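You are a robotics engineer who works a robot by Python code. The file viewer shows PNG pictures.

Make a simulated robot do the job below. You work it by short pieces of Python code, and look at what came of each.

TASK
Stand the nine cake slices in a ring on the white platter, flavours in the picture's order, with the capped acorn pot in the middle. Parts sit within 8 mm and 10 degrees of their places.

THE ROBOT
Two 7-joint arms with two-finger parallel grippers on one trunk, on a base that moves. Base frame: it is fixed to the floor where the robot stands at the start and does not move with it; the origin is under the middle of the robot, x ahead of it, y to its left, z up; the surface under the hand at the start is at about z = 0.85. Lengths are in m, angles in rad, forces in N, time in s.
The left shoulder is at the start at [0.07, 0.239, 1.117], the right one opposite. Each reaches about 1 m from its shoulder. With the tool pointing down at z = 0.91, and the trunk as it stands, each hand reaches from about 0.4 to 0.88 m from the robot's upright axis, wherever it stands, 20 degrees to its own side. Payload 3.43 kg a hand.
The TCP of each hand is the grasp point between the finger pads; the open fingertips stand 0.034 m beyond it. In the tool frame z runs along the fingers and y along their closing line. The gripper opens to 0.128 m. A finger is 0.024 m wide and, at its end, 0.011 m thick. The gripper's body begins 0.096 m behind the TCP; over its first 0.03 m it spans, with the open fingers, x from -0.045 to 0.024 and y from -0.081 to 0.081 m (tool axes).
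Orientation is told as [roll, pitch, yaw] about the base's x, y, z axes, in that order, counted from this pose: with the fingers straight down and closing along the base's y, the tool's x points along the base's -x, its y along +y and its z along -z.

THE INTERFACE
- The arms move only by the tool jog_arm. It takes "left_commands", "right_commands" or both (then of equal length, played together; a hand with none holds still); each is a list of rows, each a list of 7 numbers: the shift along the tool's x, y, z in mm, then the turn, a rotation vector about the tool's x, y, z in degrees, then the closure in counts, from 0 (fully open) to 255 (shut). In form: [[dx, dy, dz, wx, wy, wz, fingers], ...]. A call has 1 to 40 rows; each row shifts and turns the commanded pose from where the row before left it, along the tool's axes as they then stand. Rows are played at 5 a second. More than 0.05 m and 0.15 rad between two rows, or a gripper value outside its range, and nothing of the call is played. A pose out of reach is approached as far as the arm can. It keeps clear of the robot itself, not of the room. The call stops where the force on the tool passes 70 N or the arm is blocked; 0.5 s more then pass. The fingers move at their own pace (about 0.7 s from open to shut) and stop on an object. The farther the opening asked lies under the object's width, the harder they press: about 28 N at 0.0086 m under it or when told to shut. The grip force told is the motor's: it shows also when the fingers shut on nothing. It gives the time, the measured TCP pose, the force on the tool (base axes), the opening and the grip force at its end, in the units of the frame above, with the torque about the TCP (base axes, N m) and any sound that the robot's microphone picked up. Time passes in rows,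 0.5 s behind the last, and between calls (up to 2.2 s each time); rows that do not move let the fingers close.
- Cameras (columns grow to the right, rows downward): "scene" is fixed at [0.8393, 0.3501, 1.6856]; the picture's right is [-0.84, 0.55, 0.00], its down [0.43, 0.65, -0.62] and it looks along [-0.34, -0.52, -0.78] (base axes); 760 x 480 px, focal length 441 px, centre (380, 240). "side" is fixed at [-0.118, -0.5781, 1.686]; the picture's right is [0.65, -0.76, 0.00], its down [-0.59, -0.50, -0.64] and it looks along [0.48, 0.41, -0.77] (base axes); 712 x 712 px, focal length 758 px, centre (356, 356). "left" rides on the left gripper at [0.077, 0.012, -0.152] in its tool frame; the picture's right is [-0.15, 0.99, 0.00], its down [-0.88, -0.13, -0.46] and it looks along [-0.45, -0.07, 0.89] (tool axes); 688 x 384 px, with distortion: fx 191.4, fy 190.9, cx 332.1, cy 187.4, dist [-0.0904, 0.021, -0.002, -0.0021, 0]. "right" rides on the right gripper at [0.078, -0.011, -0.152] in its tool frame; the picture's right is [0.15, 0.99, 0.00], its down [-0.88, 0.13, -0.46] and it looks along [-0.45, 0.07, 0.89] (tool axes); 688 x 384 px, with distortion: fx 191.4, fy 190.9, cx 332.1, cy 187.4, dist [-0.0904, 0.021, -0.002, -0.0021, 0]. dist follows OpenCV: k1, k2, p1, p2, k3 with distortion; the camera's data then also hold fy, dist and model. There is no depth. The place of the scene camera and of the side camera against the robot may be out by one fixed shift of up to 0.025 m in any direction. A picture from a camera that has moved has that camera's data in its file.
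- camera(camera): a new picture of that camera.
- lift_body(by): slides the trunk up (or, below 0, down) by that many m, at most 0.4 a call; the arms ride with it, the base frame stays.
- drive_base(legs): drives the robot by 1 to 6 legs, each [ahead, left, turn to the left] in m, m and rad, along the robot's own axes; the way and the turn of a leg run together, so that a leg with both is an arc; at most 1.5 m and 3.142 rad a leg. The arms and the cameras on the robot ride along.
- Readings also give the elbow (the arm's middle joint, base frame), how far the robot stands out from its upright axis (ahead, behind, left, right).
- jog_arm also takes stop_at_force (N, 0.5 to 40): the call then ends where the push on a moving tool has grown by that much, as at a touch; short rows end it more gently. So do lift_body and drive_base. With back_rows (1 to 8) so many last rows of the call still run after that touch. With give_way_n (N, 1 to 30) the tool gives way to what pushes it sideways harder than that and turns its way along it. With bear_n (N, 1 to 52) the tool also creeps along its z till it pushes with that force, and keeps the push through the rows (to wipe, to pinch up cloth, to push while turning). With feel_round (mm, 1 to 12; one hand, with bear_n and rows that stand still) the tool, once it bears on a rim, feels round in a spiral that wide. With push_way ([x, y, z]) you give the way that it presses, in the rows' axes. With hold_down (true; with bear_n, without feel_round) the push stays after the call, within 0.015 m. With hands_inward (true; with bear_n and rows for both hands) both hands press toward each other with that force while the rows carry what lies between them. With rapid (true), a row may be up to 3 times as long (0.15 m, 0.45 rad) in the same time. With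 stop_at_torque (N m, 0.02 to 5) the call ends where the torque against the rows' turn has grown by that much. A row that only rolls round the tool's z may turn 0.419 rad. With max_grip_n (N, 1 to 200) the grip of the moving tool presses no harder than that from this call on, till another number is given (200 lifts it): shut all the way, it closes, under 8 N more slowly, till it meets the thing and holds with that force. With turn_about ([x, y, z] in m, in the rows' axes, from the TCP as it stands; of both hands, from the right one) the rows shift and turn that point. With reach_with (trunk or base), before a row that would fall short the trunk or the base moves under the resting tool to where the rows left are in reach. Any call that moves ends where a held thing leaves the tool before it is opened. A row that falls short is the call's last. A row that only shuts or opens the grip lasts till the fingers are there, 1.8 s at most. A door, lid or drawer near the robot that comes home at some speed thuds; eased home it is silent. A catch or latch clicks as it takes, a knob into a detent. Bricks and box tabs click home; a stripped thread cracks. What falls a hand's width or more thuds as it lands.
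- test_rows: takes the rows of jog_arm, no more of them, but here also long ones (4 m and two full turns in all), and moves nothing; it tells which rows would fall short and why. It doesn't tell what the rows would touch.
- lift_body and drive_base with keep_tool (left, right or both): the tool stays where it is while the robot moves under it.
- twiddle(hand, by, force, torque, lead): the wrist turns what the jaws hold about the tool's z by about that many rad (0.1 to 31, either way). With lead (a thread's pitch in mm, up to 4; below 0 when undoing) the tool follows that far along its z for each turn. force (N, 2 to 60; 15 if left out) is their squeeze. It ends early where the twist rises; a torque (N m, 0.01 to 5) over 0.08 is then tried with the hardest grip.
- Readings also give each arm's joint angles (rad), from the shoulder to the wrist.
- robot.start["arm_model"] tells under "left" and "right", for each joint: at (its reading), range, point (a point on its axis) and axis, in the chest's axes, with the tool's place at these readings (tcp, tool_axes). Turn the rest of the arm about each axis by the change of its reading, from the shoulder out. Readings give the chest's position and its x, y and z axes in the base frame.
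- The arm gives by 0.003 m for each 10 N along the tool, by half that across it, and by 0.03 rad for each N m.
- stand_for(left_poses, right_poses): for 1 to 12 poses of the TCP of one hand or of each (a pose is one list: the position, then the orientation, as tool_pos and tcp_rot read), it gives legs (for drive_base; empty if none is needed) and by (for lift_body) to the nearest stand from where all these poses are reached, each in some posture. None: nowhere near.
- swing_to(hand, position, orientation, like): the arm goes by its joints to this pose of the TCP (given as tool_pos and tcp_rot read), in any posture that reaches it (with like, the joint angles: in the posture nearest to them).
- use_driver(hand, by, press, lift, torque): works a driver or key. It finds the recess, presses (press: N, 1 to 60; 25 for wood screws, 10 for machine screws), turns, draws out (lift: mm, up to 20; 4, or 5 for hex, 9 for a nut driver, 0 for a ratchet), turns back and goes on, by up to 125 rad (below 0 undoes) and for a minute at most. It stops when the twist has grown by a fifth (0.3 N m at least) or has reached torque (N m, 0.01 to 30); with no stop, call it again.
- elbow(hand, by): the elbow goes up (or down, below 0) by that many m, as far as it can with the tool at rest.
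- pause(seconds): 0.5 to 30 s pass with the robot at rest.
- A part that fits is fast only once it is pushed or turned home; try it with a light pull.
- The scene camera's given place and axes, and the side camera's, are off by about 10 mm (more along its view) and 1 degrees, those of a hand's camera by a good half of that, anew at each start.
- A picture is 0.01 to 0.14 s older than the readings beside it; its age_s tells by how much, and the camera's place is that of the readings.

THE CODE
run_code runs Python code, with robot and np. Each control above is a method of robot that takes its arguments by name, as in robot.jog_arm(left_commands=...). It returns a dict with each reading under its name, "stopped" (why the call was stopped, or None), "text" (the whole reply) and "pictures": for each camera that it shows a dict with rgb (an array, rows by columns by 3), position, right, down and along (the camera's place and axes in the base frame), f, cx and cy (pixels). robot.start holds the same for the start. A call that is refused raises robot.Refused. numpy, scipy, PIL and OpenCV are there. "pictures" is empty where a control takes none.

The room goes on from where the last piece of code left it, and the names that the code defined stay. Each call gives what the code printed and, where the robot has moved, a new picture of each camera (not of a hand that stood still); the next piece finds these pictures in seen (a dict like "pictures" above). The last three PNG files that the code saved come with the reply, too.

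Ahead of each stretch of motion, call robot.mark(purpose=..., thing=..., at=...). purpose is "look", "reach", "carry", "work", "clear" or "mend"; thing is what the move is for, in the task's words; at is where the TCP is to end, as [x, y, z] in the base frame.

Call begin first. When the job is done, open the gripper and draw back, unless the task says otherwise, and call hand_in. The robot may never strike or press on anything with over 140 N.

Request:
begin()

```text
The code runs in /workdir/runs/start0.
time_s: 0.0
left_tool_pos: [0.5179, -0.0715, 1.1738]
left_tcp_rot: [0.003, 0.0, -0.001]
left_wrist_force: [-0.6, -0.1, -0.4]
left_torque: [0.01, -0.02, 0.04]
left_opening: 0.1282
left_gripper_force: 0.0
left_joint angles: [1.894, 0.058, -1.183, 1.47, -1.265, 1.988, -1.6]
left_elbow: [0.4732, 0.2314, 1.2654]
right_tool_pos: [0.4147, -0.4371, 1.1798]
right_tcp_rot: [0.002, 0.002, 0.001]
right_wrist_force: [0.1, 0.6, 0.3]
right_torque: [0.0, 0.01, 0.01]
right_opening: 0.1283
right_gripper_force: 0.2
right_joint angles: [-0.073, 2.138, 0.49, 1.932, -0.901, 1.691, -2.573]
right_elbow: [0.115, -0.5951, 1.3607]
trunk travel left (down, up): [-0.598, 0.342]
robot x, y, heading: [-0.0034, 0.0006, -0.001]
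stands out: [0.577, 0.299, 0.31, 0.683]
chest position: [0.0047, -0.0023, 1.118]
chest axes: [[1.0, 0.0, -0.0033], [0.0, 1.0, 0.0019], [0.0033, -0.0019, 1.0]]
at 0 s; pictures: scene, right, left, side
```

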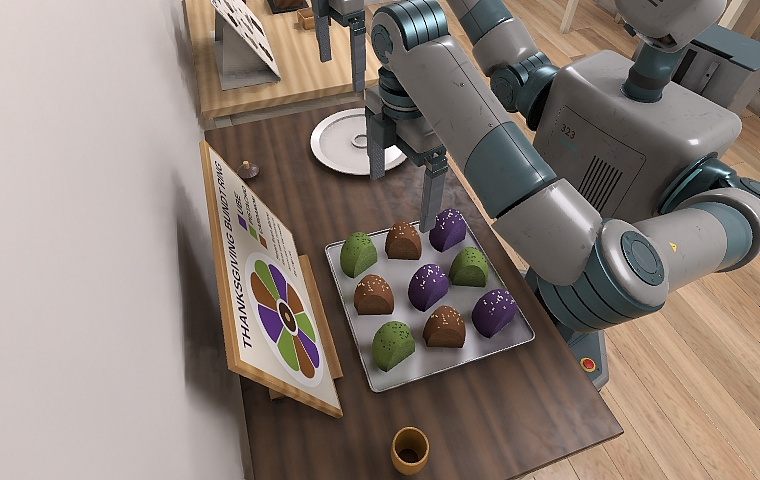

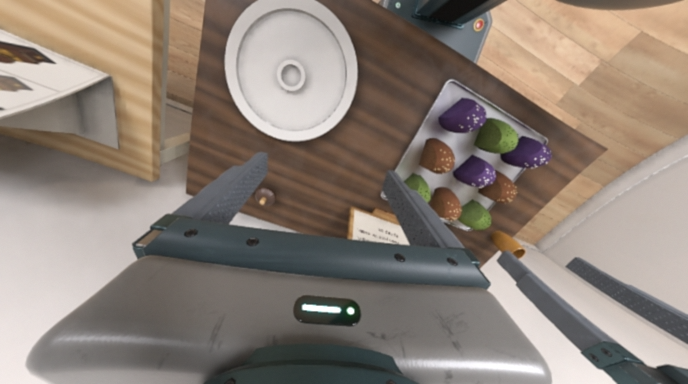

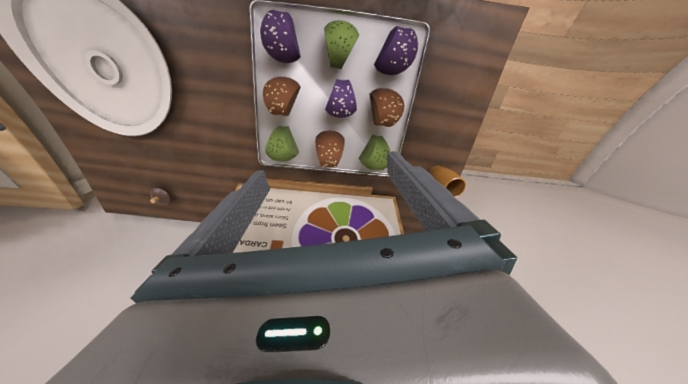

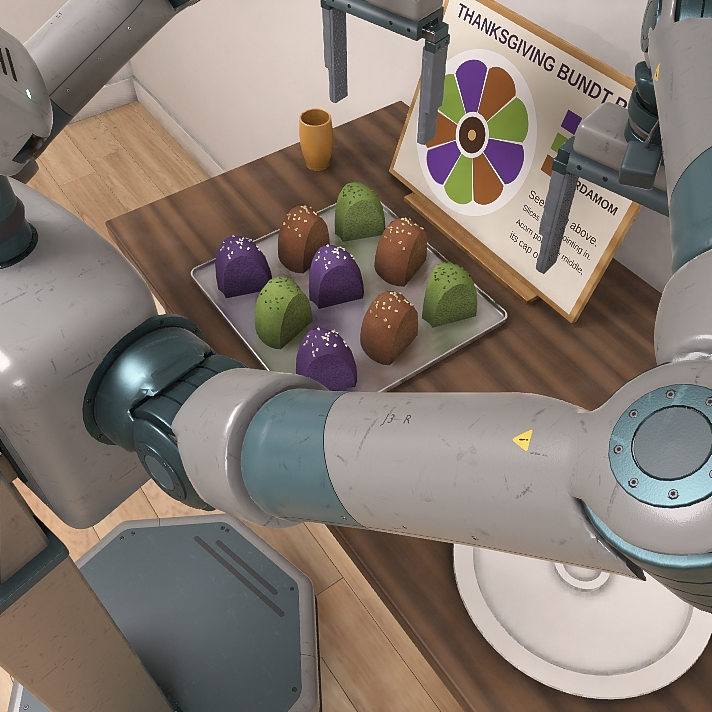

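```python
import cv2, os
from PIL import Image
S=robot.start
print(S.keys())
for k,v in S['pictures'].items():
    print(k,{a:(b if a!='rgb' else b.shape) for a,b in v.items()})
print(S['arm_model'])
def crop(pic,box,sc,name):
    im=Image.fromarray(pic['rgb'] if isinstance(pic,dict) else pic).crop(box)
    im=im.resize((int(im.width*sc),int(im.height*sc)),Image.BICUBIC); im.save(name)
P0=S['pictures']
crop(P0['side'],(370,0,660,330),3.5,'a.png')
crop(P0['scene'],(180,130,360,430),4,'b.png')
crop(P0['scene'],(310,190,550,400),4.5,'c.png')
print(os.getcwd())
```

```text
dict_keys(['stopped', 'text', 'time_s', 'left_tool_pos', 'left_tcp_rot', 'left_wrist_force', 'left_torque', 'left_opening', 'left_gripper_force', 'left_joint angles', 'left_elbow', 'right_tool_pos', 'right_tcp_rot', 'right_wrist_force', 'right_torque', 'right_opening', 'right_gripper_force', 'right_joint angles', 'right_elbow', 'trunk travel left (down, up)', 'robot x, y, heading', 'stands out', 'chest position', 'chest axes', 'pictures', 'arm_model'])
scene {'position': array([0.8393, 0.3501, 1.6856]), 'right': array([-0.8373,  0.5468,  0.    ]), 'down': array([ 0.4276,  0.6547, -0.6233]), 'along': array([-0.3408, -0.5219, -0.782 ]), 'f': 440.8, 'cx': 380.0, 'cy': 240.0, 'age_s': 0.119, 'rgb': (480, 760, 3)}
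right {'position': array([ 0.3355, -0.4507,  1.3334]), 'right': array([-1.457e-01,  9.893e-01,  8.000e-04]), 'down': array([0.8804, 0.1293, 0.4562]), 'along': array([ 0.4513,  0.0672, -0.8899]), 'f': 191.4, 'cx': 332.1, 'cy': 187.4, 'fy': 190.9, 'dist': array([-0.0904,  0.021 , -0.002 , -0.0021,  0.    ]), 'model': 'radial', 'age_s': 0.113, 'rgb': (384, 688, 3)}
left {'position': array([ 0.4404, -0.0595,  1.3265]), 'right': array([0.1464, 0.9892, 0.0023]), 'down': array([ 0.8809, -0.1314,  0.4546]), 'along': array([ 0.4499, -0.0645, -0.8907]), 'f': 191.4, 'cx': 332.1, 'cy': 187.4, 'fy': 190.9, 'dist': array([-0.0904,  0.021 , -0.002 , -0.0021,  0.    ]), 'model': 'radial', 'age_s': 0.114, 'rgb': (384, 688, 3)}
side {'position': array([-0.118 , -0.5781,  1.686 ]), 'right': array([ 0.6468, -0.7627,  0.    ]), 'down': array([-0.5891, -0.4996, -0.635 ]), 'along': array([ 0.4843,  0.4107, -0.7725]), 'f': 758.4, 'cx': 356.0, 'cy': 356.0, 'age_s': 0.135, 'rgb': (712, 712, 3)}
{'left': {'at': [1.89351, 0.05707, -1.18264, 1.46992, -1.26571, 1.98776, -1.60047], 'range': [[-1.15192, 2.96706], [-0.40143, 2.56563], [-2.56563, 2.56563], [0.03491, 2.51327], [-2.86234, 2.86234], [-2.00713, 2.00713], [-3.00197, 3.00197]], 'point': [[0.0663, 0.1655, 0.0003], [0.0663, 0.2416, 0.0001], [0.1878, 0.249, 0.0412], [0.4691, 0.2362, 0.1494], [0.5027, 0.1428, 0.2024], [0.5083, -0.0662, 0.2957], [0.5086, -0.0663, 0.2407]], 'axis': [[0.0, -1.0, 0.0019], [-0.3203, 0.0018, 0.9473], [-0.9458, -0.0577, -0.3197], [0.317, -0.3796, -0.8691], [-0.0244, 0.9128, -0.4076], [0.9996, 0.0294, 0.006], [-0.0061, 0.0026, 1.0]], 'slides': [False, False, False, False, False, False, False], 'tcp': [0.5097, -0.0668, 0.0597], 'tool_axes': [[-1.0, 0.0003, -0.0061], [0.0003, 1.0, -0.0026], [0.0061, -0.0026, -1.0]]}, 'right':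 {'at': [-0.07278, 2.13733, 0.49061, 1.93138, -0.90042, 1.69157, -2.57331], 'range': [[-1.15192, 2.96706], [-0.40143, 2.56563], [-2.56563, 2.56563], [0.03491, 2.51327], [-2.86234, 2.86234], [-2.00713, 2.00713], [-3.00197, 3.00197]], 'point': [[0.0663, -0.1611, 0.0009], [0.0663, -0.2373, 0.001], [0.0711, -0.3456, 0.0701], [0.1119, -0.59, 0.242], [0.2135, -0.5553, 0.2756], [0.4049, -0.4329, 0.304], [0.4052, -0.433, 0.249]], 'axis': [[0.0, -1.0, 0.0019], [-0.9976, 0.0001, 0.0695], [0.0373, -0.8427, 0.537], [-0.4183, 0.4749, 0.7743], [0.836, 0.5346, 0.1238], [-0.5382, 0.8428, -0.0053], [0.0057, -0.0027, -1.0]], 'slides': [False, False, False, False, False, False, False], 'tcp': [0.4062, -0.4335, 0.068], 'tool_axes': [[-1.0, 0.0, -0.0057], [0.0, 1.0, -0.0027], [0.0057, -0.0027, -1.0]]}}
/workdir/runs/start0
at 0 s; pictures: a.png, b.png, c.png
```

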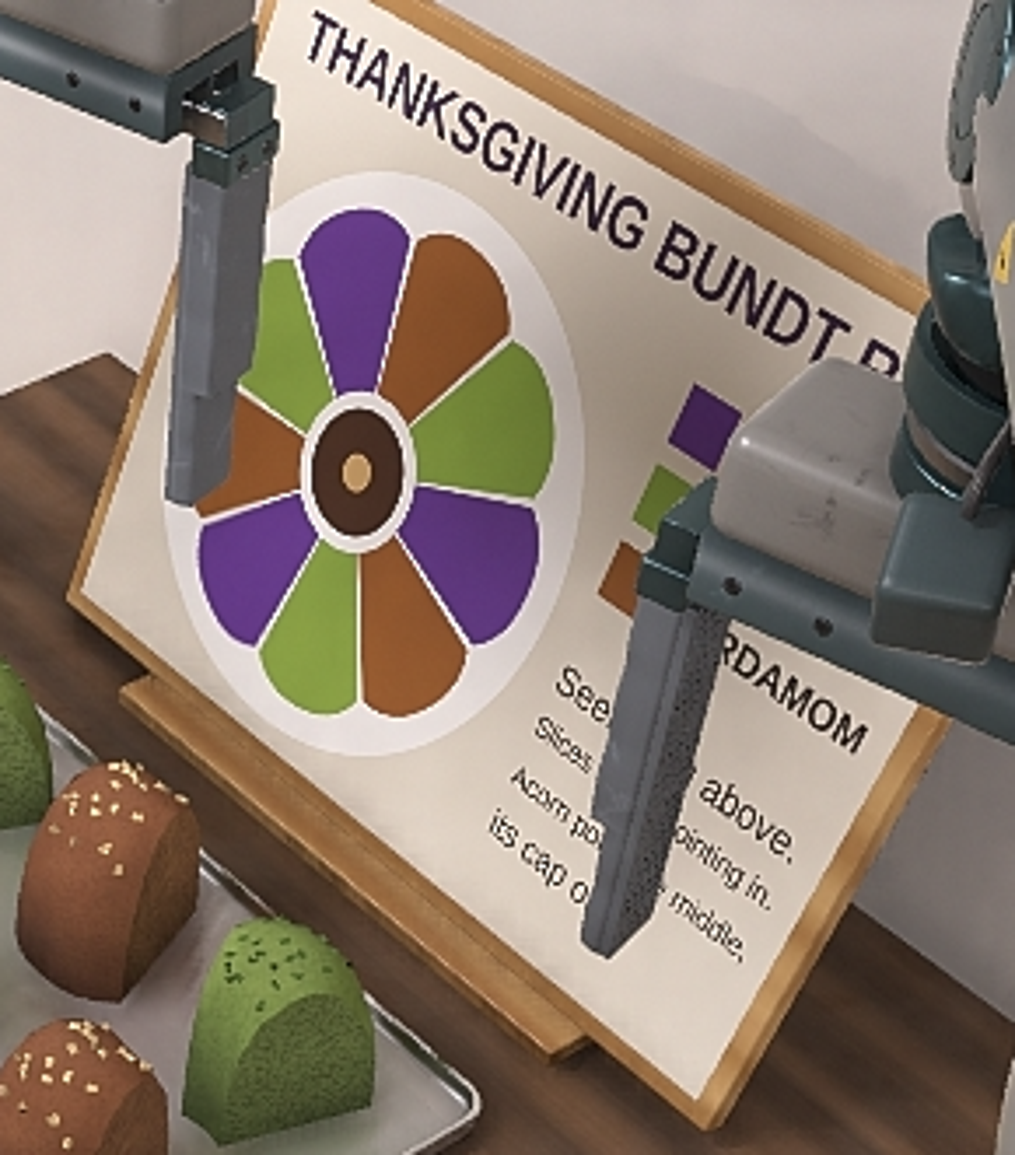

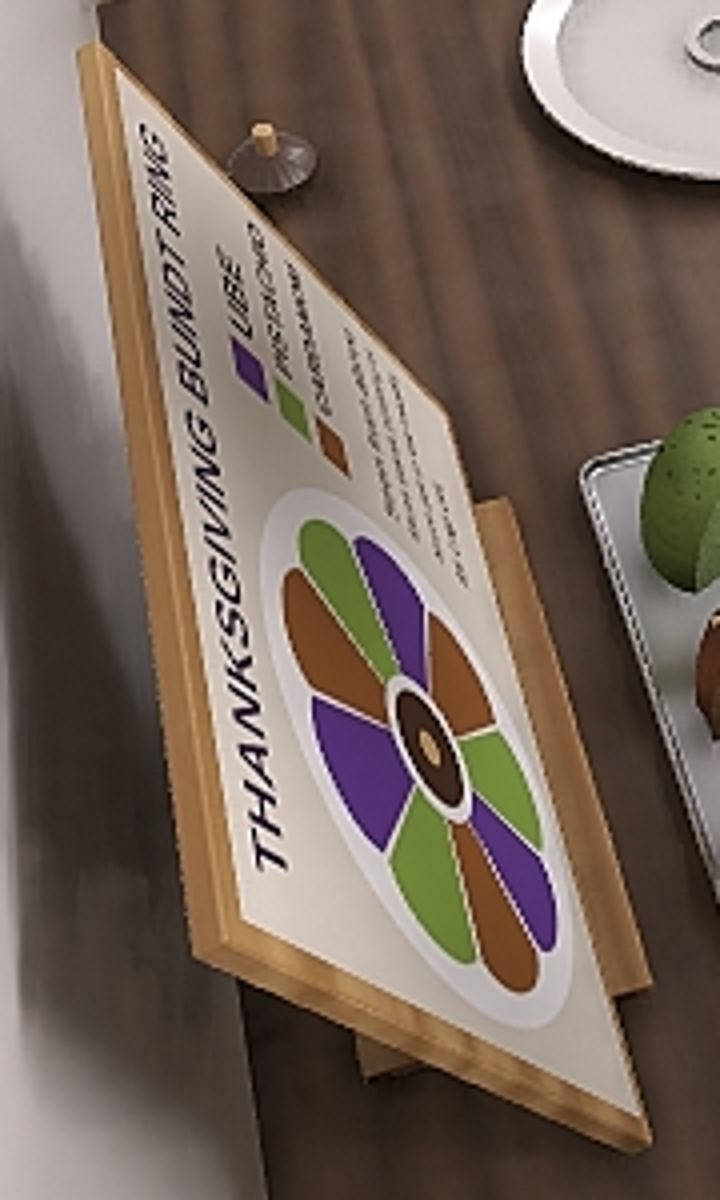

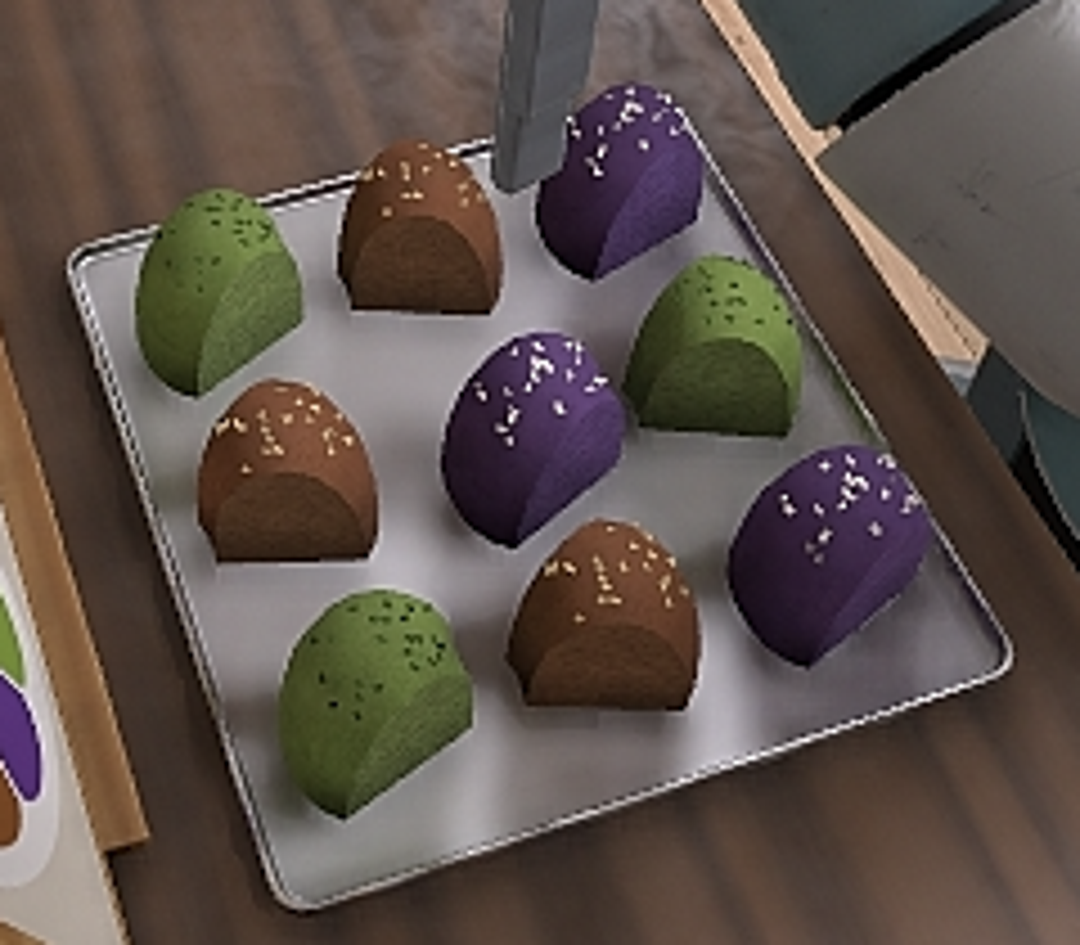

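```python
crop(P0['left'],(235,0,485,200),5,'a.png')
crop(P0['side'],(180,90,520,400),3.5,'b.png')
crop(P0['right'],(200,0,580,270),3.3,'c.png')
```

```text
at 0 s; pictures: a.png, b.png, c.png
```

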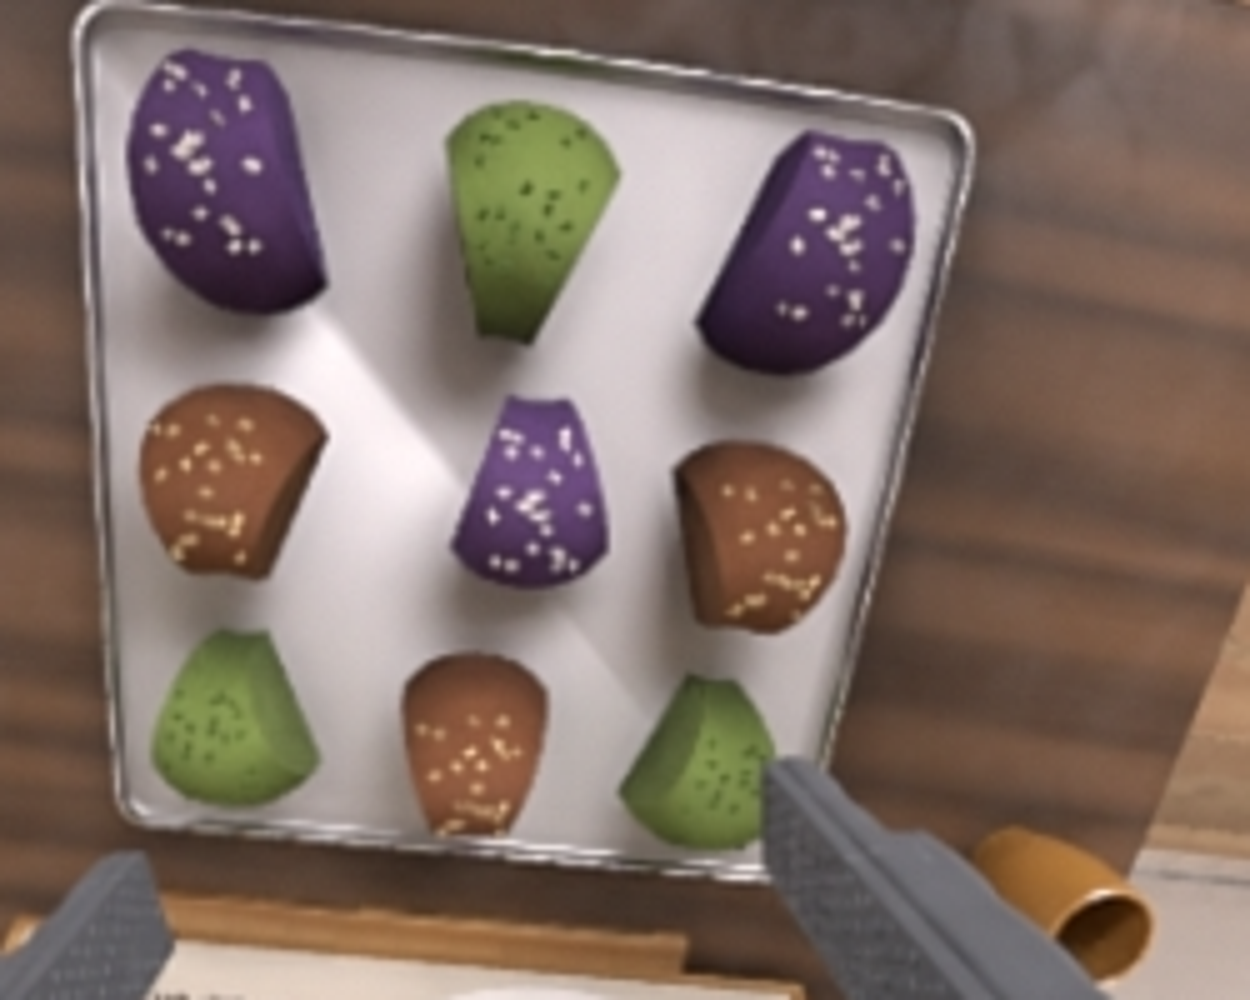

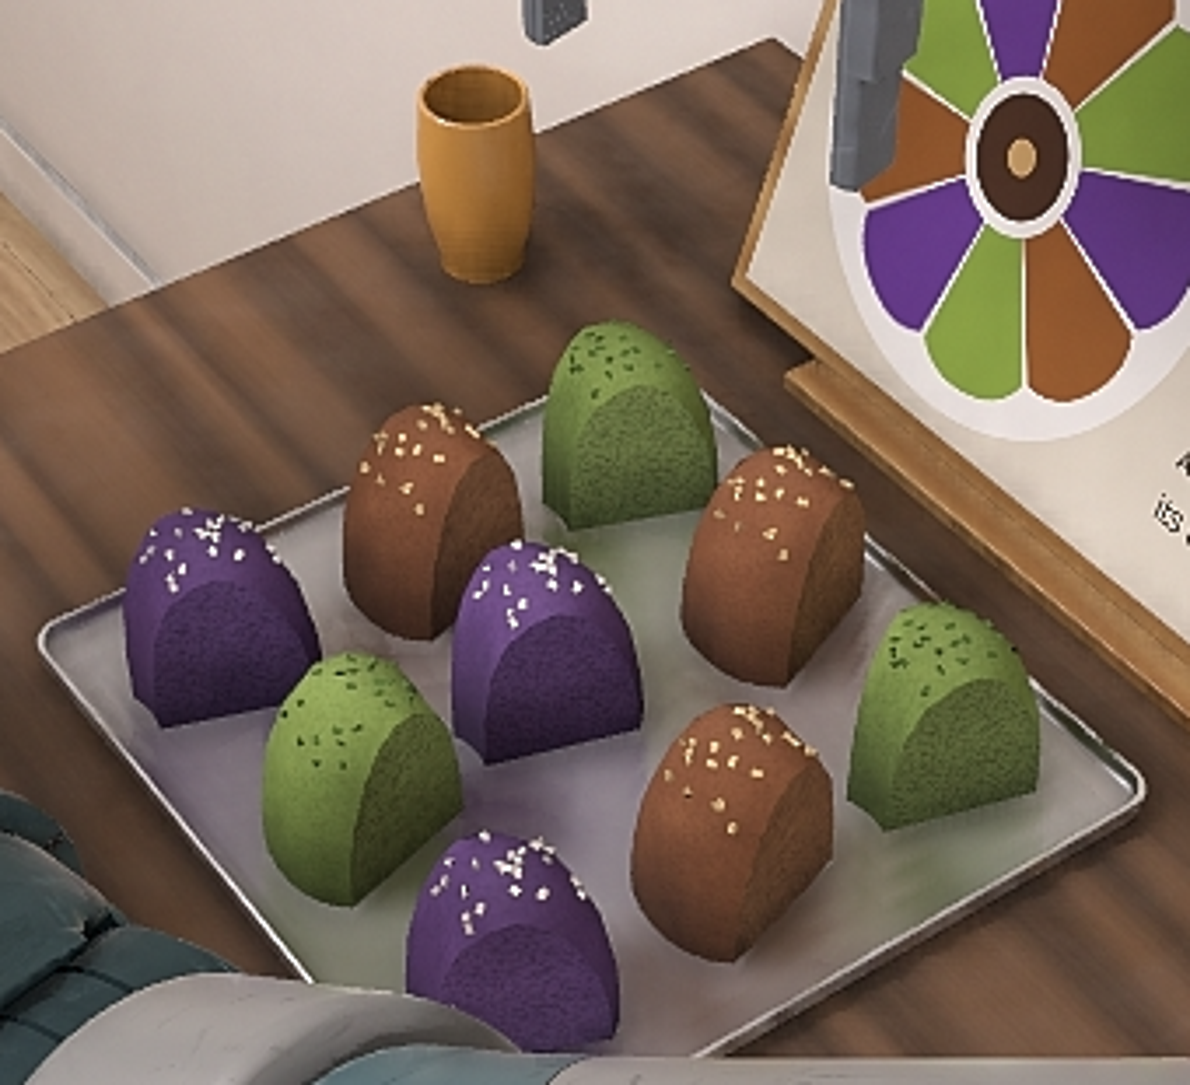

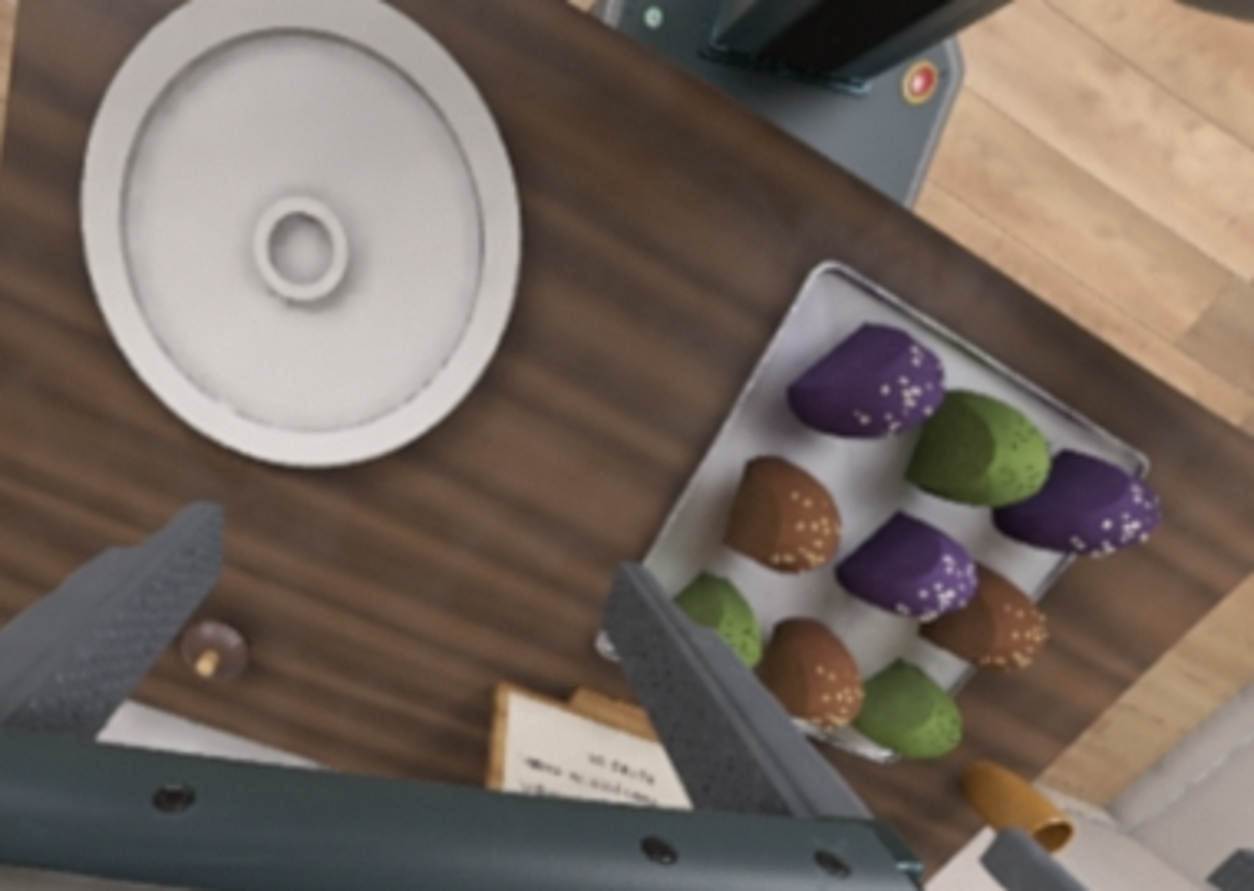

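```python
from scipy.spatial.transform import Rotation as Rot
from scipy.optimize import least_squares, minimize
class Cam:
    def __init__(s,p):
        s.pos=np.array(p['position'],float); R=np.array([p['right'],p['down'],p['along']],float).T
        u,_,vt=np.linalg.svd(R); s.R=u@vt
        s.K=np.array([[p['f'],0,p['cx']],[0,p.get('fy',p['f']),p['cy']],[0,0,1.]])
        s.dist=np.array(p.get('dist',np.zeros(5)),float); s.rgb=p['rgb']
    def adj(s,d):
        import copy
        c=copy.copy(s); c.pos=s.pos+s.R@np.array(d[:3]); c.R=s.R@Rot.from_rotvec(d[3:6]).as_matrix(); return c
    def proj(s,X):
        X=np.asarray(X,float); q=(X-s.pos)@s.R
        x=q[...,0]/q[...,2]; y=q[...,1]/q[...,2]
        k1,k2,p1,p2,k3=s.dist; r2=x*x+y*y; g=1+k1*r2+k2*r2**2+k3*r2**3
        xd=x*g+2*p1*x*y+p2*(r2+2*x*x); yd=y*g+p1*(r2+2*y*y)+2*p2*x*y
        return np.stack([s.K[0,0]*xd+s.K[0,2],s.K[1,1]*yd+s.K[1,2]],-1)
    def ray(s,uv):
        uv=np.asarray(uv,float); sh=uv.shape[:-1]
        n=cv2.undistortPointsIter(uv.reshape(-1,1,2),s.K,s.dist,None,None,(3,100,1e-10)).reshape(-1,2)
        d=np.c_[n,np.ones(len(n))]@s.R.T; d/=np.linalg.norm(d,axis=1)[:,None]
        return d.reshape(*sh,3)
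    def onz(s,uv,z):
        d=s.ray(uv); return s.pos+d*((z-s.pos[2])/d[...,2])[...,None]
def ortho(c,z,xr,yr,res):
    # up = +x, right = -y
    xs=np.arange(xr[1],xr[0],-res); ys=np.arange(yr[1],yr[0],-res)
    X,Y=np.meshgrid(xs,ys,indexing='ij'); uv=c.proj(np.stack([X,Y,np.full_like(X,z)],-1))-0.5
    return cv2.remap(c.rgb,uv[...,0].astype('f4'),uv[...,1].astype('f4'),cv2.INTER_CUBIC)
def grid(im,xr,yr,res,step=0.1):
    im=im.copy()
    for x in np.arange(np.ceil(xr[0]/step)*step,xr[1],step):
        r=int(round((xr[1]-x)/res)); cv2.line(im,(0,r),(im.shape[1],r),(0,255,255),1); cv2.putText(im,'%.2f'%x,(2,r-2),0,0.4,(255,255,0))
    for y in np.arange(np.ceil(yr[0]/step)*step,yr[1],step):
        r=int(round((yr[1]-y)/res)); cv2.line(im,(r,0),(r,im.shape[0]),(0,255,255),1); cv2.putText(im,'%.2f'%y,(r+2,12),0,0.4,(255,255,0))
    return im
C0={k:Cam(v) for k,v in P0.items()}
xr=(0.1,0.85);yr=(-0.75,0.4)
ims={k:grid(ortho(c,0.85,xr,yr,0.0015),xr,yr,0.0015) for k,c in C0.items()}
Image.fromarray(np.vstack([np.hstack([ims['scene'],ims['side']]),np.hstack([ims['left'],ims['right']])])).save('a.png')
```

```text
at 0 s; pictures: a.png
```

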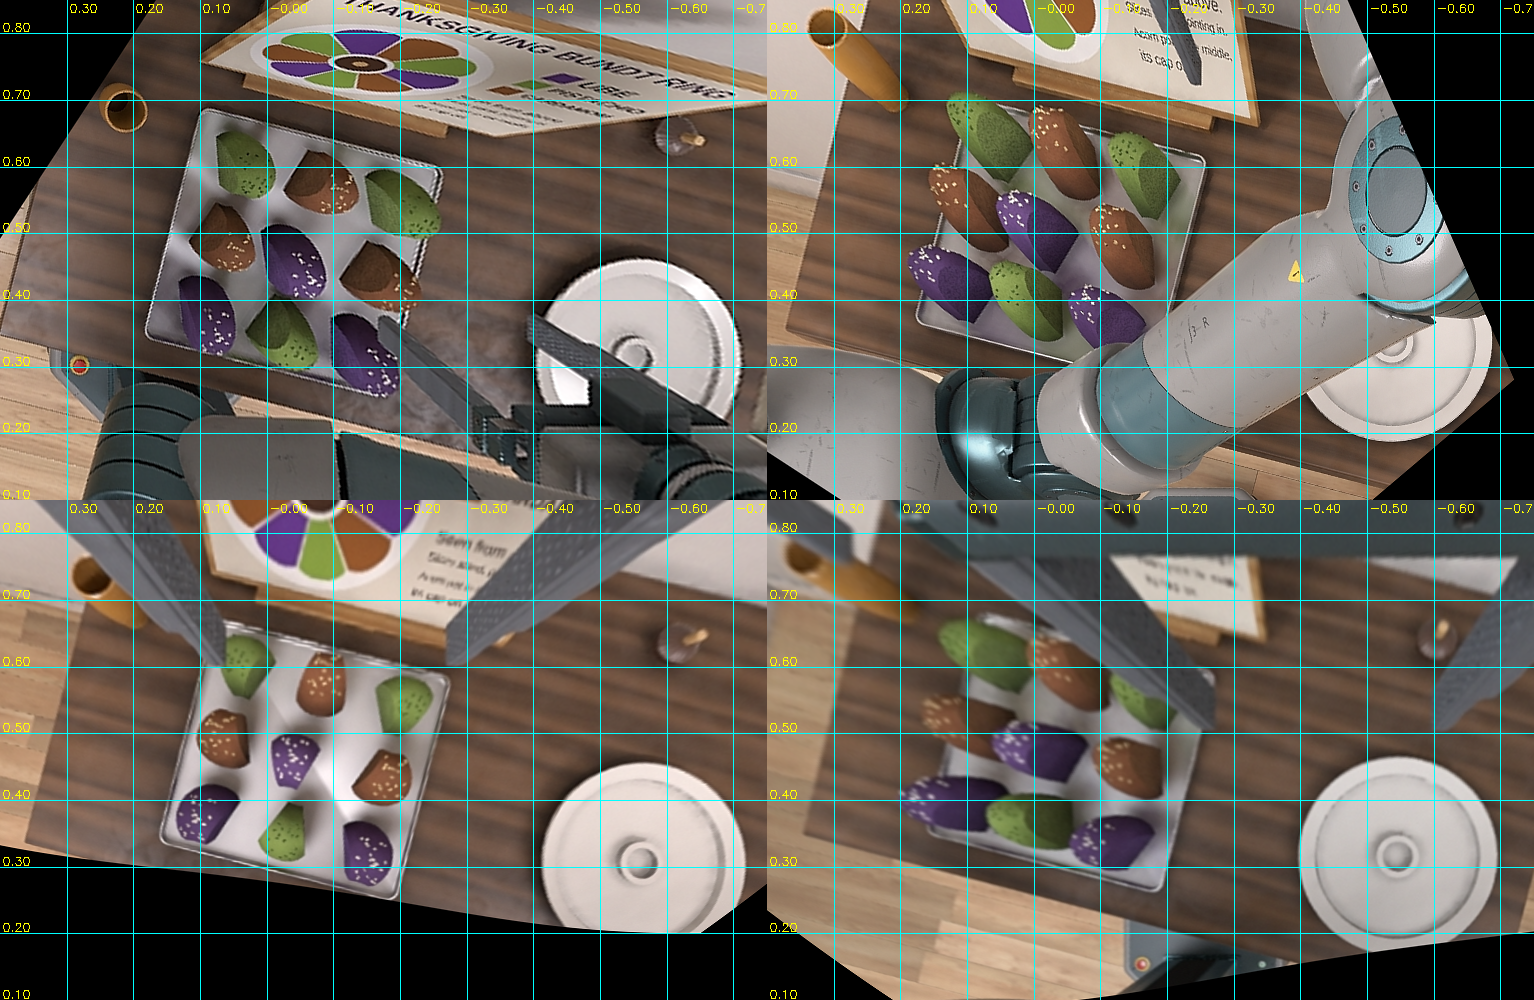

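```python
R0=np.diag([-1.,1,-1])
def Rtool(rpy): return Rot.from_euler('xyz',rpy).as_matrix()@R0
def rpy_of(R): return Rot.from_matrix(R@R0.T).as_euler('xyz')
def pose(r,h): return np.array(r[h+'_tool_pos']),Rtool(r[h+'_tcp_rot'])
def tips(r,h):
    p,R=pose(r,h); o=r[h+'_opening']/2
    out=[]
    for s in (-1,1):
        out.append(np.array([[0.012,s*o,0.034],[-0.012,s*o,0.034],[-0.012,s*(o+0.011),0.034],[0.012,s*(o+0.011),0.034]])@R.T+p)
    return out
def view(c,box,sc,lines=(),pts=(),name=None,gain=1.0,ticks=False):
    im=np.array(Image.fromarray(c.rgb).crop(box).resize((int((box[2]-box[0])*sc),int((box[3]-box[1])*sc)),Image.BICUBIC))
    if gain!=1: im=np.clip(255*(im/255.)**(1/gain),0,255).astype('u1')
    for L in lines:
        q=(c.proj(L)-np.array(box[:2]))*sc-0.5
        cv2.polylines(im,[np.round(q*16).astype(np.int32)],False,(0,255,255),1,cv2.LINE_AA,4)
    for P in pts:
        q=(c.proj(P)-np.array(box[:2]))*sc-0.5
        cv2.circle(im,tuple(np.round(q).astype(int).tolist()),2,(255,0,0),-1)
    if name: Image.fromarray(im).save(name)
    return im
cl=lambda L: np.vstack([L,L[:1]])
TL=[cl(t) for t in tips(S,'left')];TR=[cl(t) for t in tips(S,'right')]
a=view(C0['left'],(220,135,440,215),6,TL,gain=1.3);b=view(C0['right'],(220,135,440,215),6,TR,gain=1.3)
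Image.fromarray(np.vstack([a,b])).save('a.png')
a=view(C0['side'],(310,0,470,160),5,TL,gain=1.3);b=view(C0['side'],(520,130,680,290),5,TR,gain=1.3)
Image.fromarray(np.hstack([a,b])).save('b.png')
view(C0['scene'],(300,0,470,245),5,TL+TR,name='c.png',gain=1.3);
```

```text
at 0 s; pictures: a.png, b.png, c.png
```

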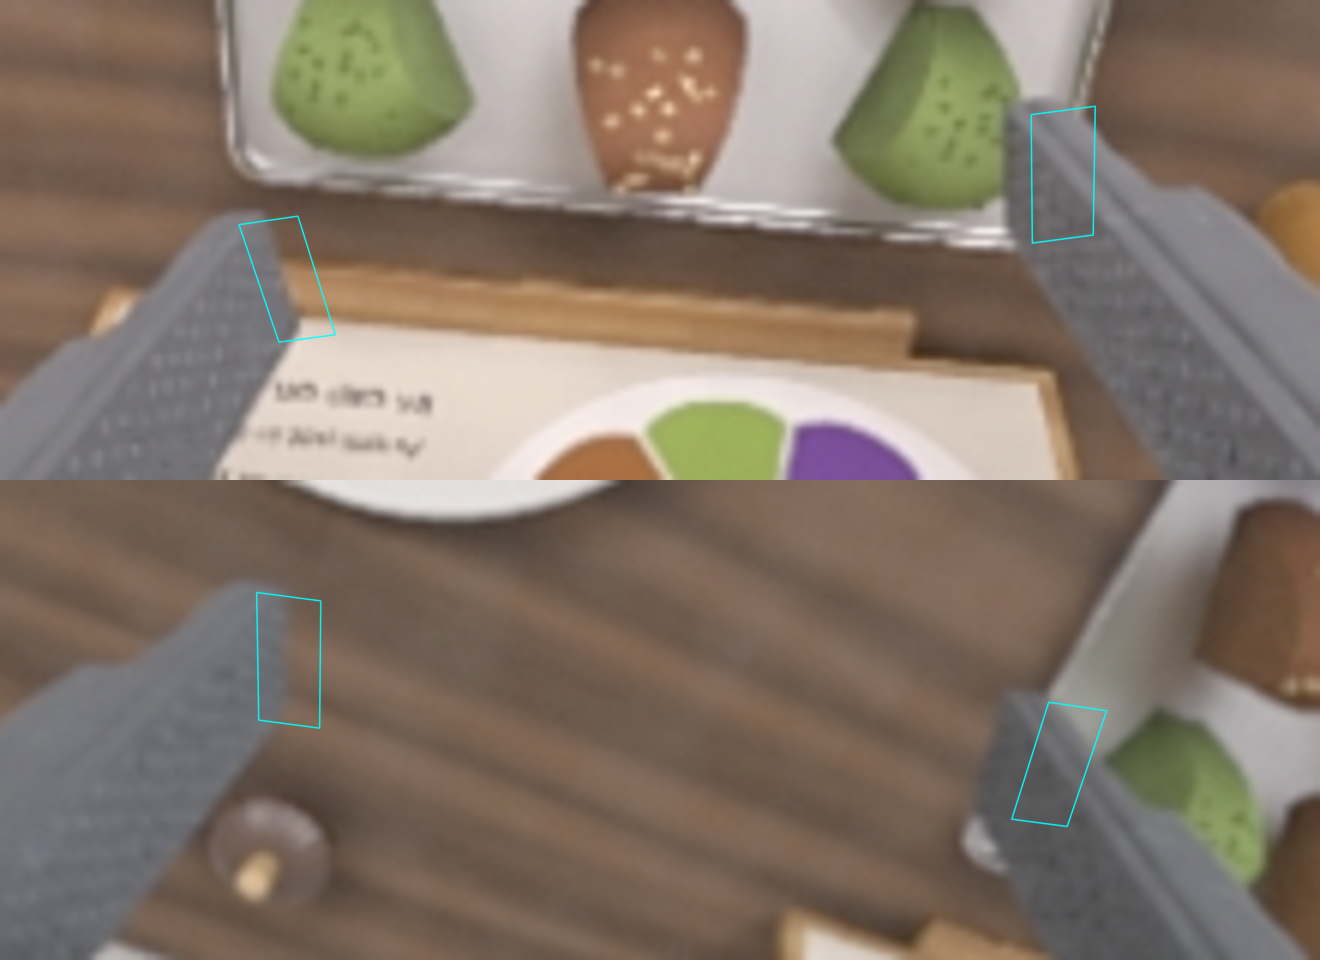

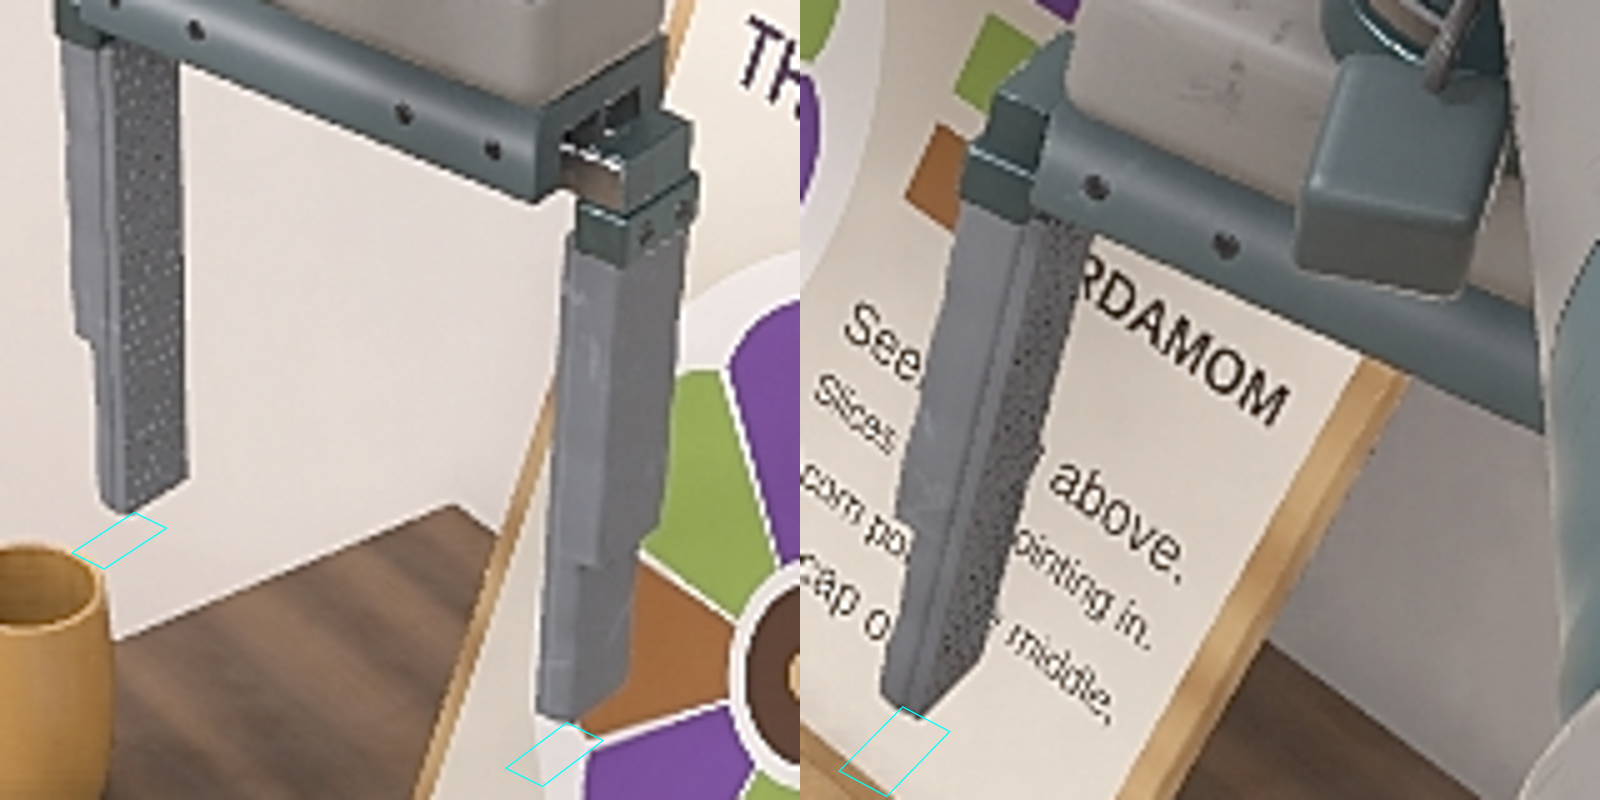

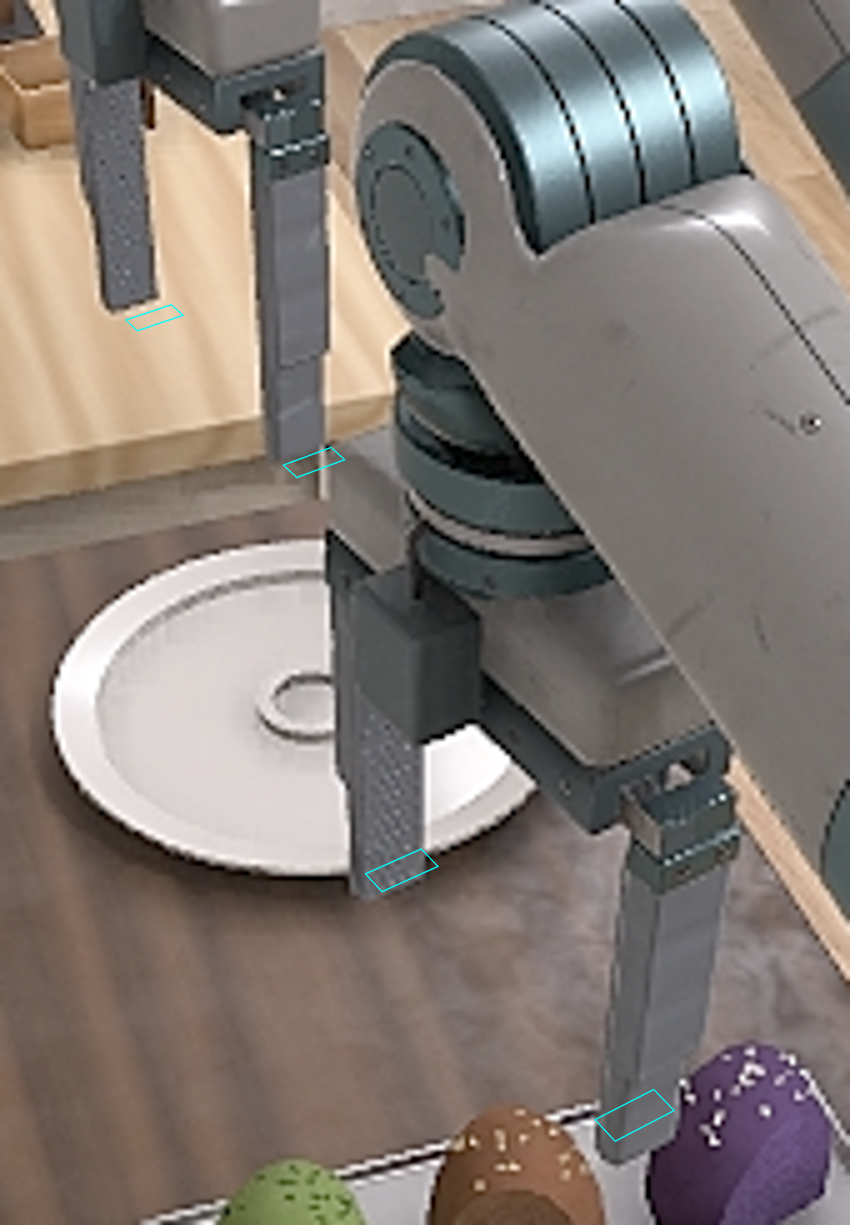

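```python
def U(o,sc,p): return np.array(o)+np.array(p,float)/sc
def ftip(r,h,sx,sy,outer=0):
    p,R=pose(r,h); o=r[h+'_opening']/2
    return p+R@np.array([0.012*sx,sy*(o+0.010*outer),0.034])
fix=[]
for cam,h,o,sc,L in [('left','left',(220,135),6,[(1,-1,0,(266,210)),(-1,-1,0,(301,332)),(1,1,0,(1007,103)),(-1,1,0,(1008,238))]),
 ('right','right',(220,135),6,[(1,-1,0,(287,107)),(-1,-1,0,(285,240)),(1,1,0,(1008,209)),(-1,1,0,(968,330))]),
 ('side','left',(310,0),5,[(1,1,0,(124,516)),(-1,1,0,(189,476)),(1,-1,1,(567,725)),(-1,-1,1,(628,686)),(1,-1,0,(537,711))]),
 ('side','right',(520,130),5,[(1,1,0,(117,721)),(-1,1,0,(181,657)),(1,1,1,(80,698))]),
 ('scene','right',(300,0),5,[(-1,-1,0,(108,312)),(1,-1,0,(158,297)),(-1,1,1,(277,466)),(1,1,1,(324,450))]),
 ('scene','left',(300,0),5,[(-1,-1,0,(366,903)),(1,-1,0,(424,880)),(-1,1,1,(617,1167)),(1,1,1,(673,1140))])]:
    for sx,sy,ou,p in L: fix.append((cam,ftip(S,h,sx,sy,ou),U(o,sc,p)))
names=['P0L','G0M','P0R','B1L','P1M','B1R','G2L','B2M','G2R']
init={'P0L':(.385,.09,1),'G0M':(.36,-.02,-1),'P0R':(.33,-.14,1),'B1L':(.5,.06,-1),'P1M':(.465,-.04,1),'B1R':(.44,-.165,-1),'G2L':(.61,.03,1),'B2M':(.58,-.08,-1),'G2R':(.55,-.2,1)} # 3rd: outward dir along +x
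cor=[] # cam,name,outer?,side in base y,uv
for n,oo,ii in [('G2R',(197,396),(302,316)),('B1R',(490,314),(351,309)),('P0R',(594,279),(696,222)),('B2M',(369,559),(217,561)),('P1M',(514,547),(618,467)),('G0M',(787,436),(638,429)),('G2L',(344,819),(471,724)),('B1L',(686,711),(527,707)),('P0L',(809,666),(918,577))]:
    cor+= [('scene',n,1,1,U((310,190),4.5,oo)),('scene',n,0,1,U((310,190),4.5,ii))]
for n,ou,p in [('P0L',0,(163,727)),('B1L',1,(431,639)),('G2L',0,(569,529)),('G0M',1,(351,904)),('G0M',0,(463,812)),('P1M',0,(486,763)),('P1M',1,(642,727)),('B2M',1,(783,686)),('B2M',0,(862,592)),('B1R',1,(735,960)),('B1R',0,(831,852)),('G2R',0,(885,829)),('G2R',1,(1036,789))]:
    cor.append(('side',n,ou,-1,U((180,90),3.5,p)))
for n,ou,sd,p in [('P0R',1,1,(326,287)),('G0M',1,1,(620,175)),('G0M',0,-1,(478,337)),('G0M',0,1,(530,343)),('P0L',1,-1,(697,323)),('B1R',1,1,(328,433)),('P1M',1,-1,(452,545)),('P1M',0,-1,(508,395)),('B1L',1,-1,(673,470)),('B1L',0,-1,(695,622)),('G2R',1,1,(320,760)),('G2R',0,1,(268,631)),('G2L',1,-1,(620,793)),('G2L',0,-1,(690,676))]:
    cor.append(('left',n,ou,sd,U((235,0),5,p)))
for n,ou,sd,p in [('P0R',1,-1,(788,392)),('P0R',0,-1,(866,324)),('P1M',1,-1,(836,570)),('P1M',0,-1,(900,512)),('B1R',1,-1,(753,458)),('B1R',0,-1,(723,535)),('G0M',0,-1,(905,478))]:
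    cor.append(('right',n,ou,sd,U((200,0),3.3,p)))
cams=['scene','side','left','right']
def rot2(t): return np.array([[np.cos(t),-np.sin(t)],[np.sin(t),np.cos(t)]])
def unpack(v):
    C={k:C0[k].adj(v[6*i:6*i+6]) for i,k in enumerate(cams)}
    sl={n:v[24+3*i:27+3*i] for i,n in enumerate(names)}
    return C,sl,v[51:]
def res(v,ret=False):
    C,sl,(L,wi,wo,zt)=unpack(v); r=[]
    for cam,X,uv in fix: r+=list((C[cam].proj(X)-uv)/0.7)
    for cam,n,ou,sd,uv in cor:
        q=np.array([L/2 if ou else -L/2,(wo if ou else wi)*sd*init[n][2]])
        X=np.r_[sl[n][:2]+rot2(sl[n][2])@q,zt]; r+=list((C[cam].proj(X)-uv)/0.6)
    for i,k in enumerate(cams):
        r+=list(v[6*i:6*i+3]/(0.018 if i<2 else 0.005))+list(v[6*i+3:6*i+6]/(0.015 if i<2 else 0.009))
    return np.array(r)
v0=np.r_[np.zeros(24),np.ravel([[init[n][0],init[n][1],(-0.23 if init[n][2]>0 else np.pi-0.23)] for n in names]),0.06,0.012,0.035,0.853]
so=least_squares(res,v0,loss='soft_l1'); v=so.x
np.set_printoptions(precision=4,suppress=True,linewidth=160)
C1,sl,sh=unpack(v); print(v[:24].reshape(4,6)); print(sh)
for n in names: print(n,sl[n][:2],np.degrees(sl[n][2]))
print(np.round(so.fun,1))
print(np.sqrt(np.diag(np.linalg.inv(so.jac.T@so.jac)))[24:])
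vBA=v.copy()
```

```text
[[ 0.0046 -0.0085  0.0512  0.0039  0.0003  0.003 ]
 [-0.0021  0.0156  0.0009  0.0026 -0.0062  0.0056]
 [ 0.0056  0.0004  0.0032 -0.0024 -0.0024  0.0033]
 [ 0.0057  0.0031 -0.0023  0.0047  0.0059 -0.006 ]]
[0.0647 0.0115 0.0344 0.8553]
P0L [0.3802 0.0851] -13.914240627210702
G0M [ 0.3676 -0.0274] 161.1596150528964
P0R [ 0.3266 -0.1313] -17.151572067146738
B1L [0.5004 0.0548] 164.85581137537918
P1M [ 0.454  -0.0345] -12.093726595070645
B1R [ 0.4441 -0.162 ] 163.6084772917843
G2L [0.5875 0.0322] -15.986194160136176
B2M [ 0.5752 -0.08  ] 167.87998484580825
G2R [ 0.5314 -0.1855] -10.969094718703571
[-0.7  0.3  0.5 -0.1 -0.1  0.4  0.4 -0.5 -0.1  0.3  0.2 -1.2 -0.4  1.1  0.7 -0.1  1.4  0.4  0.5  0.3 -0.4  0.3 -0.6 -1.6 -1.4 -0.2  1.   0.1  0.7  0.  -0.8
  0.2  0.5  0.7 -0.   0.4 -0.5 -0.1  0.5 -0.9 -0.2  0.4  0.3 -0.8 -1.   1.1  1.1 -0.8  0.  -0.1  0.7  1.   0.  -0.3  0.4 -0.2 -0.5  0.6 -0.7 -1.2 -0.4 -0.4
 -0.2  0.4 -0.4  0.4 -0.  -1.2  0.1 -0.   1.4 -1.3  0.1  0.3  0.3  1.  -0.  -0.4 -0.4 -0.2  0.4  0.2 -1.5  0.6 -0.3  0.5  0.4 -0.3  0.4  0.1 -0.3  0.8  0.2
 -1.9  0.5 -0.1 -0.6 -0.8 -0.  -0.3 -0.4  0.6 -0.6 -0.3  0.1  1.5 -0.   0.1  0.1 -0.5  1.1  0.2 -1.1  2.6  0.1 -1.2  0.5  0.5 -0.3 -0.1  0.4 -0.2 -0.5  0.4
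  0.6 -0.1  0.6 -0.4  0.4 -0.3 -0.4  0.6 -0.6 -0.5 -0.6  0.1 -0.4 -0.7  0.3 -1.2  0.  -0.3 -0.5 -0.7  0.8 -0.8 -2.3  0.9  0.2  3.7  0.   0.3  0.3 -0.5  2.8
  0.3  0.   0.2 -0.1  0.9  0.1  0.2 -0.4  0.4  1.1  0.1  0.6 -0.3 -0.3  0.4  1.1  0.6 -0.5  0.5  0.7 -0.7]
[0.0014 0.0019 0.018  0.0014 0.0015 0.0162 0.0015 0.0016 0.0253 0.0015 0.0017 0.0155 0.0014 0.0014 0.0158 0.0013 0.0012 0.0158 0.0018 0.0015 0.0175 0.0017
 0.0014 0.016  0.0015 0.0013 0.0156 0.0005 0.0006 0.0006 0.0028]
at 0 s; pictures: none, as the robot has not moved
```

```python
view(C1['side'],(440,520,712,712),5,name='a.png')
a=view(C1['right'],(215,0,365,150),5.5);b=view(C1['left'],(10,0,180,150),5.5)
Image.fromarray(np.hstack([a,b])).save('b.png')
a=view(C1['scene'],(228,150,268,190),12,gain=1.5);b=view(C1['right'],(245,177,285,217),12,gain=1.5);c=view(C1['left'],(140,177,180,217),12,gain=1.5)
d=view(C1['side'],(276,100,356,180),6,gain=1.3);e=view(C1['scene'],(380,420,440,480),8,gain=1.3);f=view(C1['scene'],(305,100,385,180),6)
Image.fromarray(np.vstack([np.hstack([a,b,c]),np.hstack([d,e,f])])).save('c.png')
```

```text
at 0 s; pictures: a.png, b.png, c.png
```

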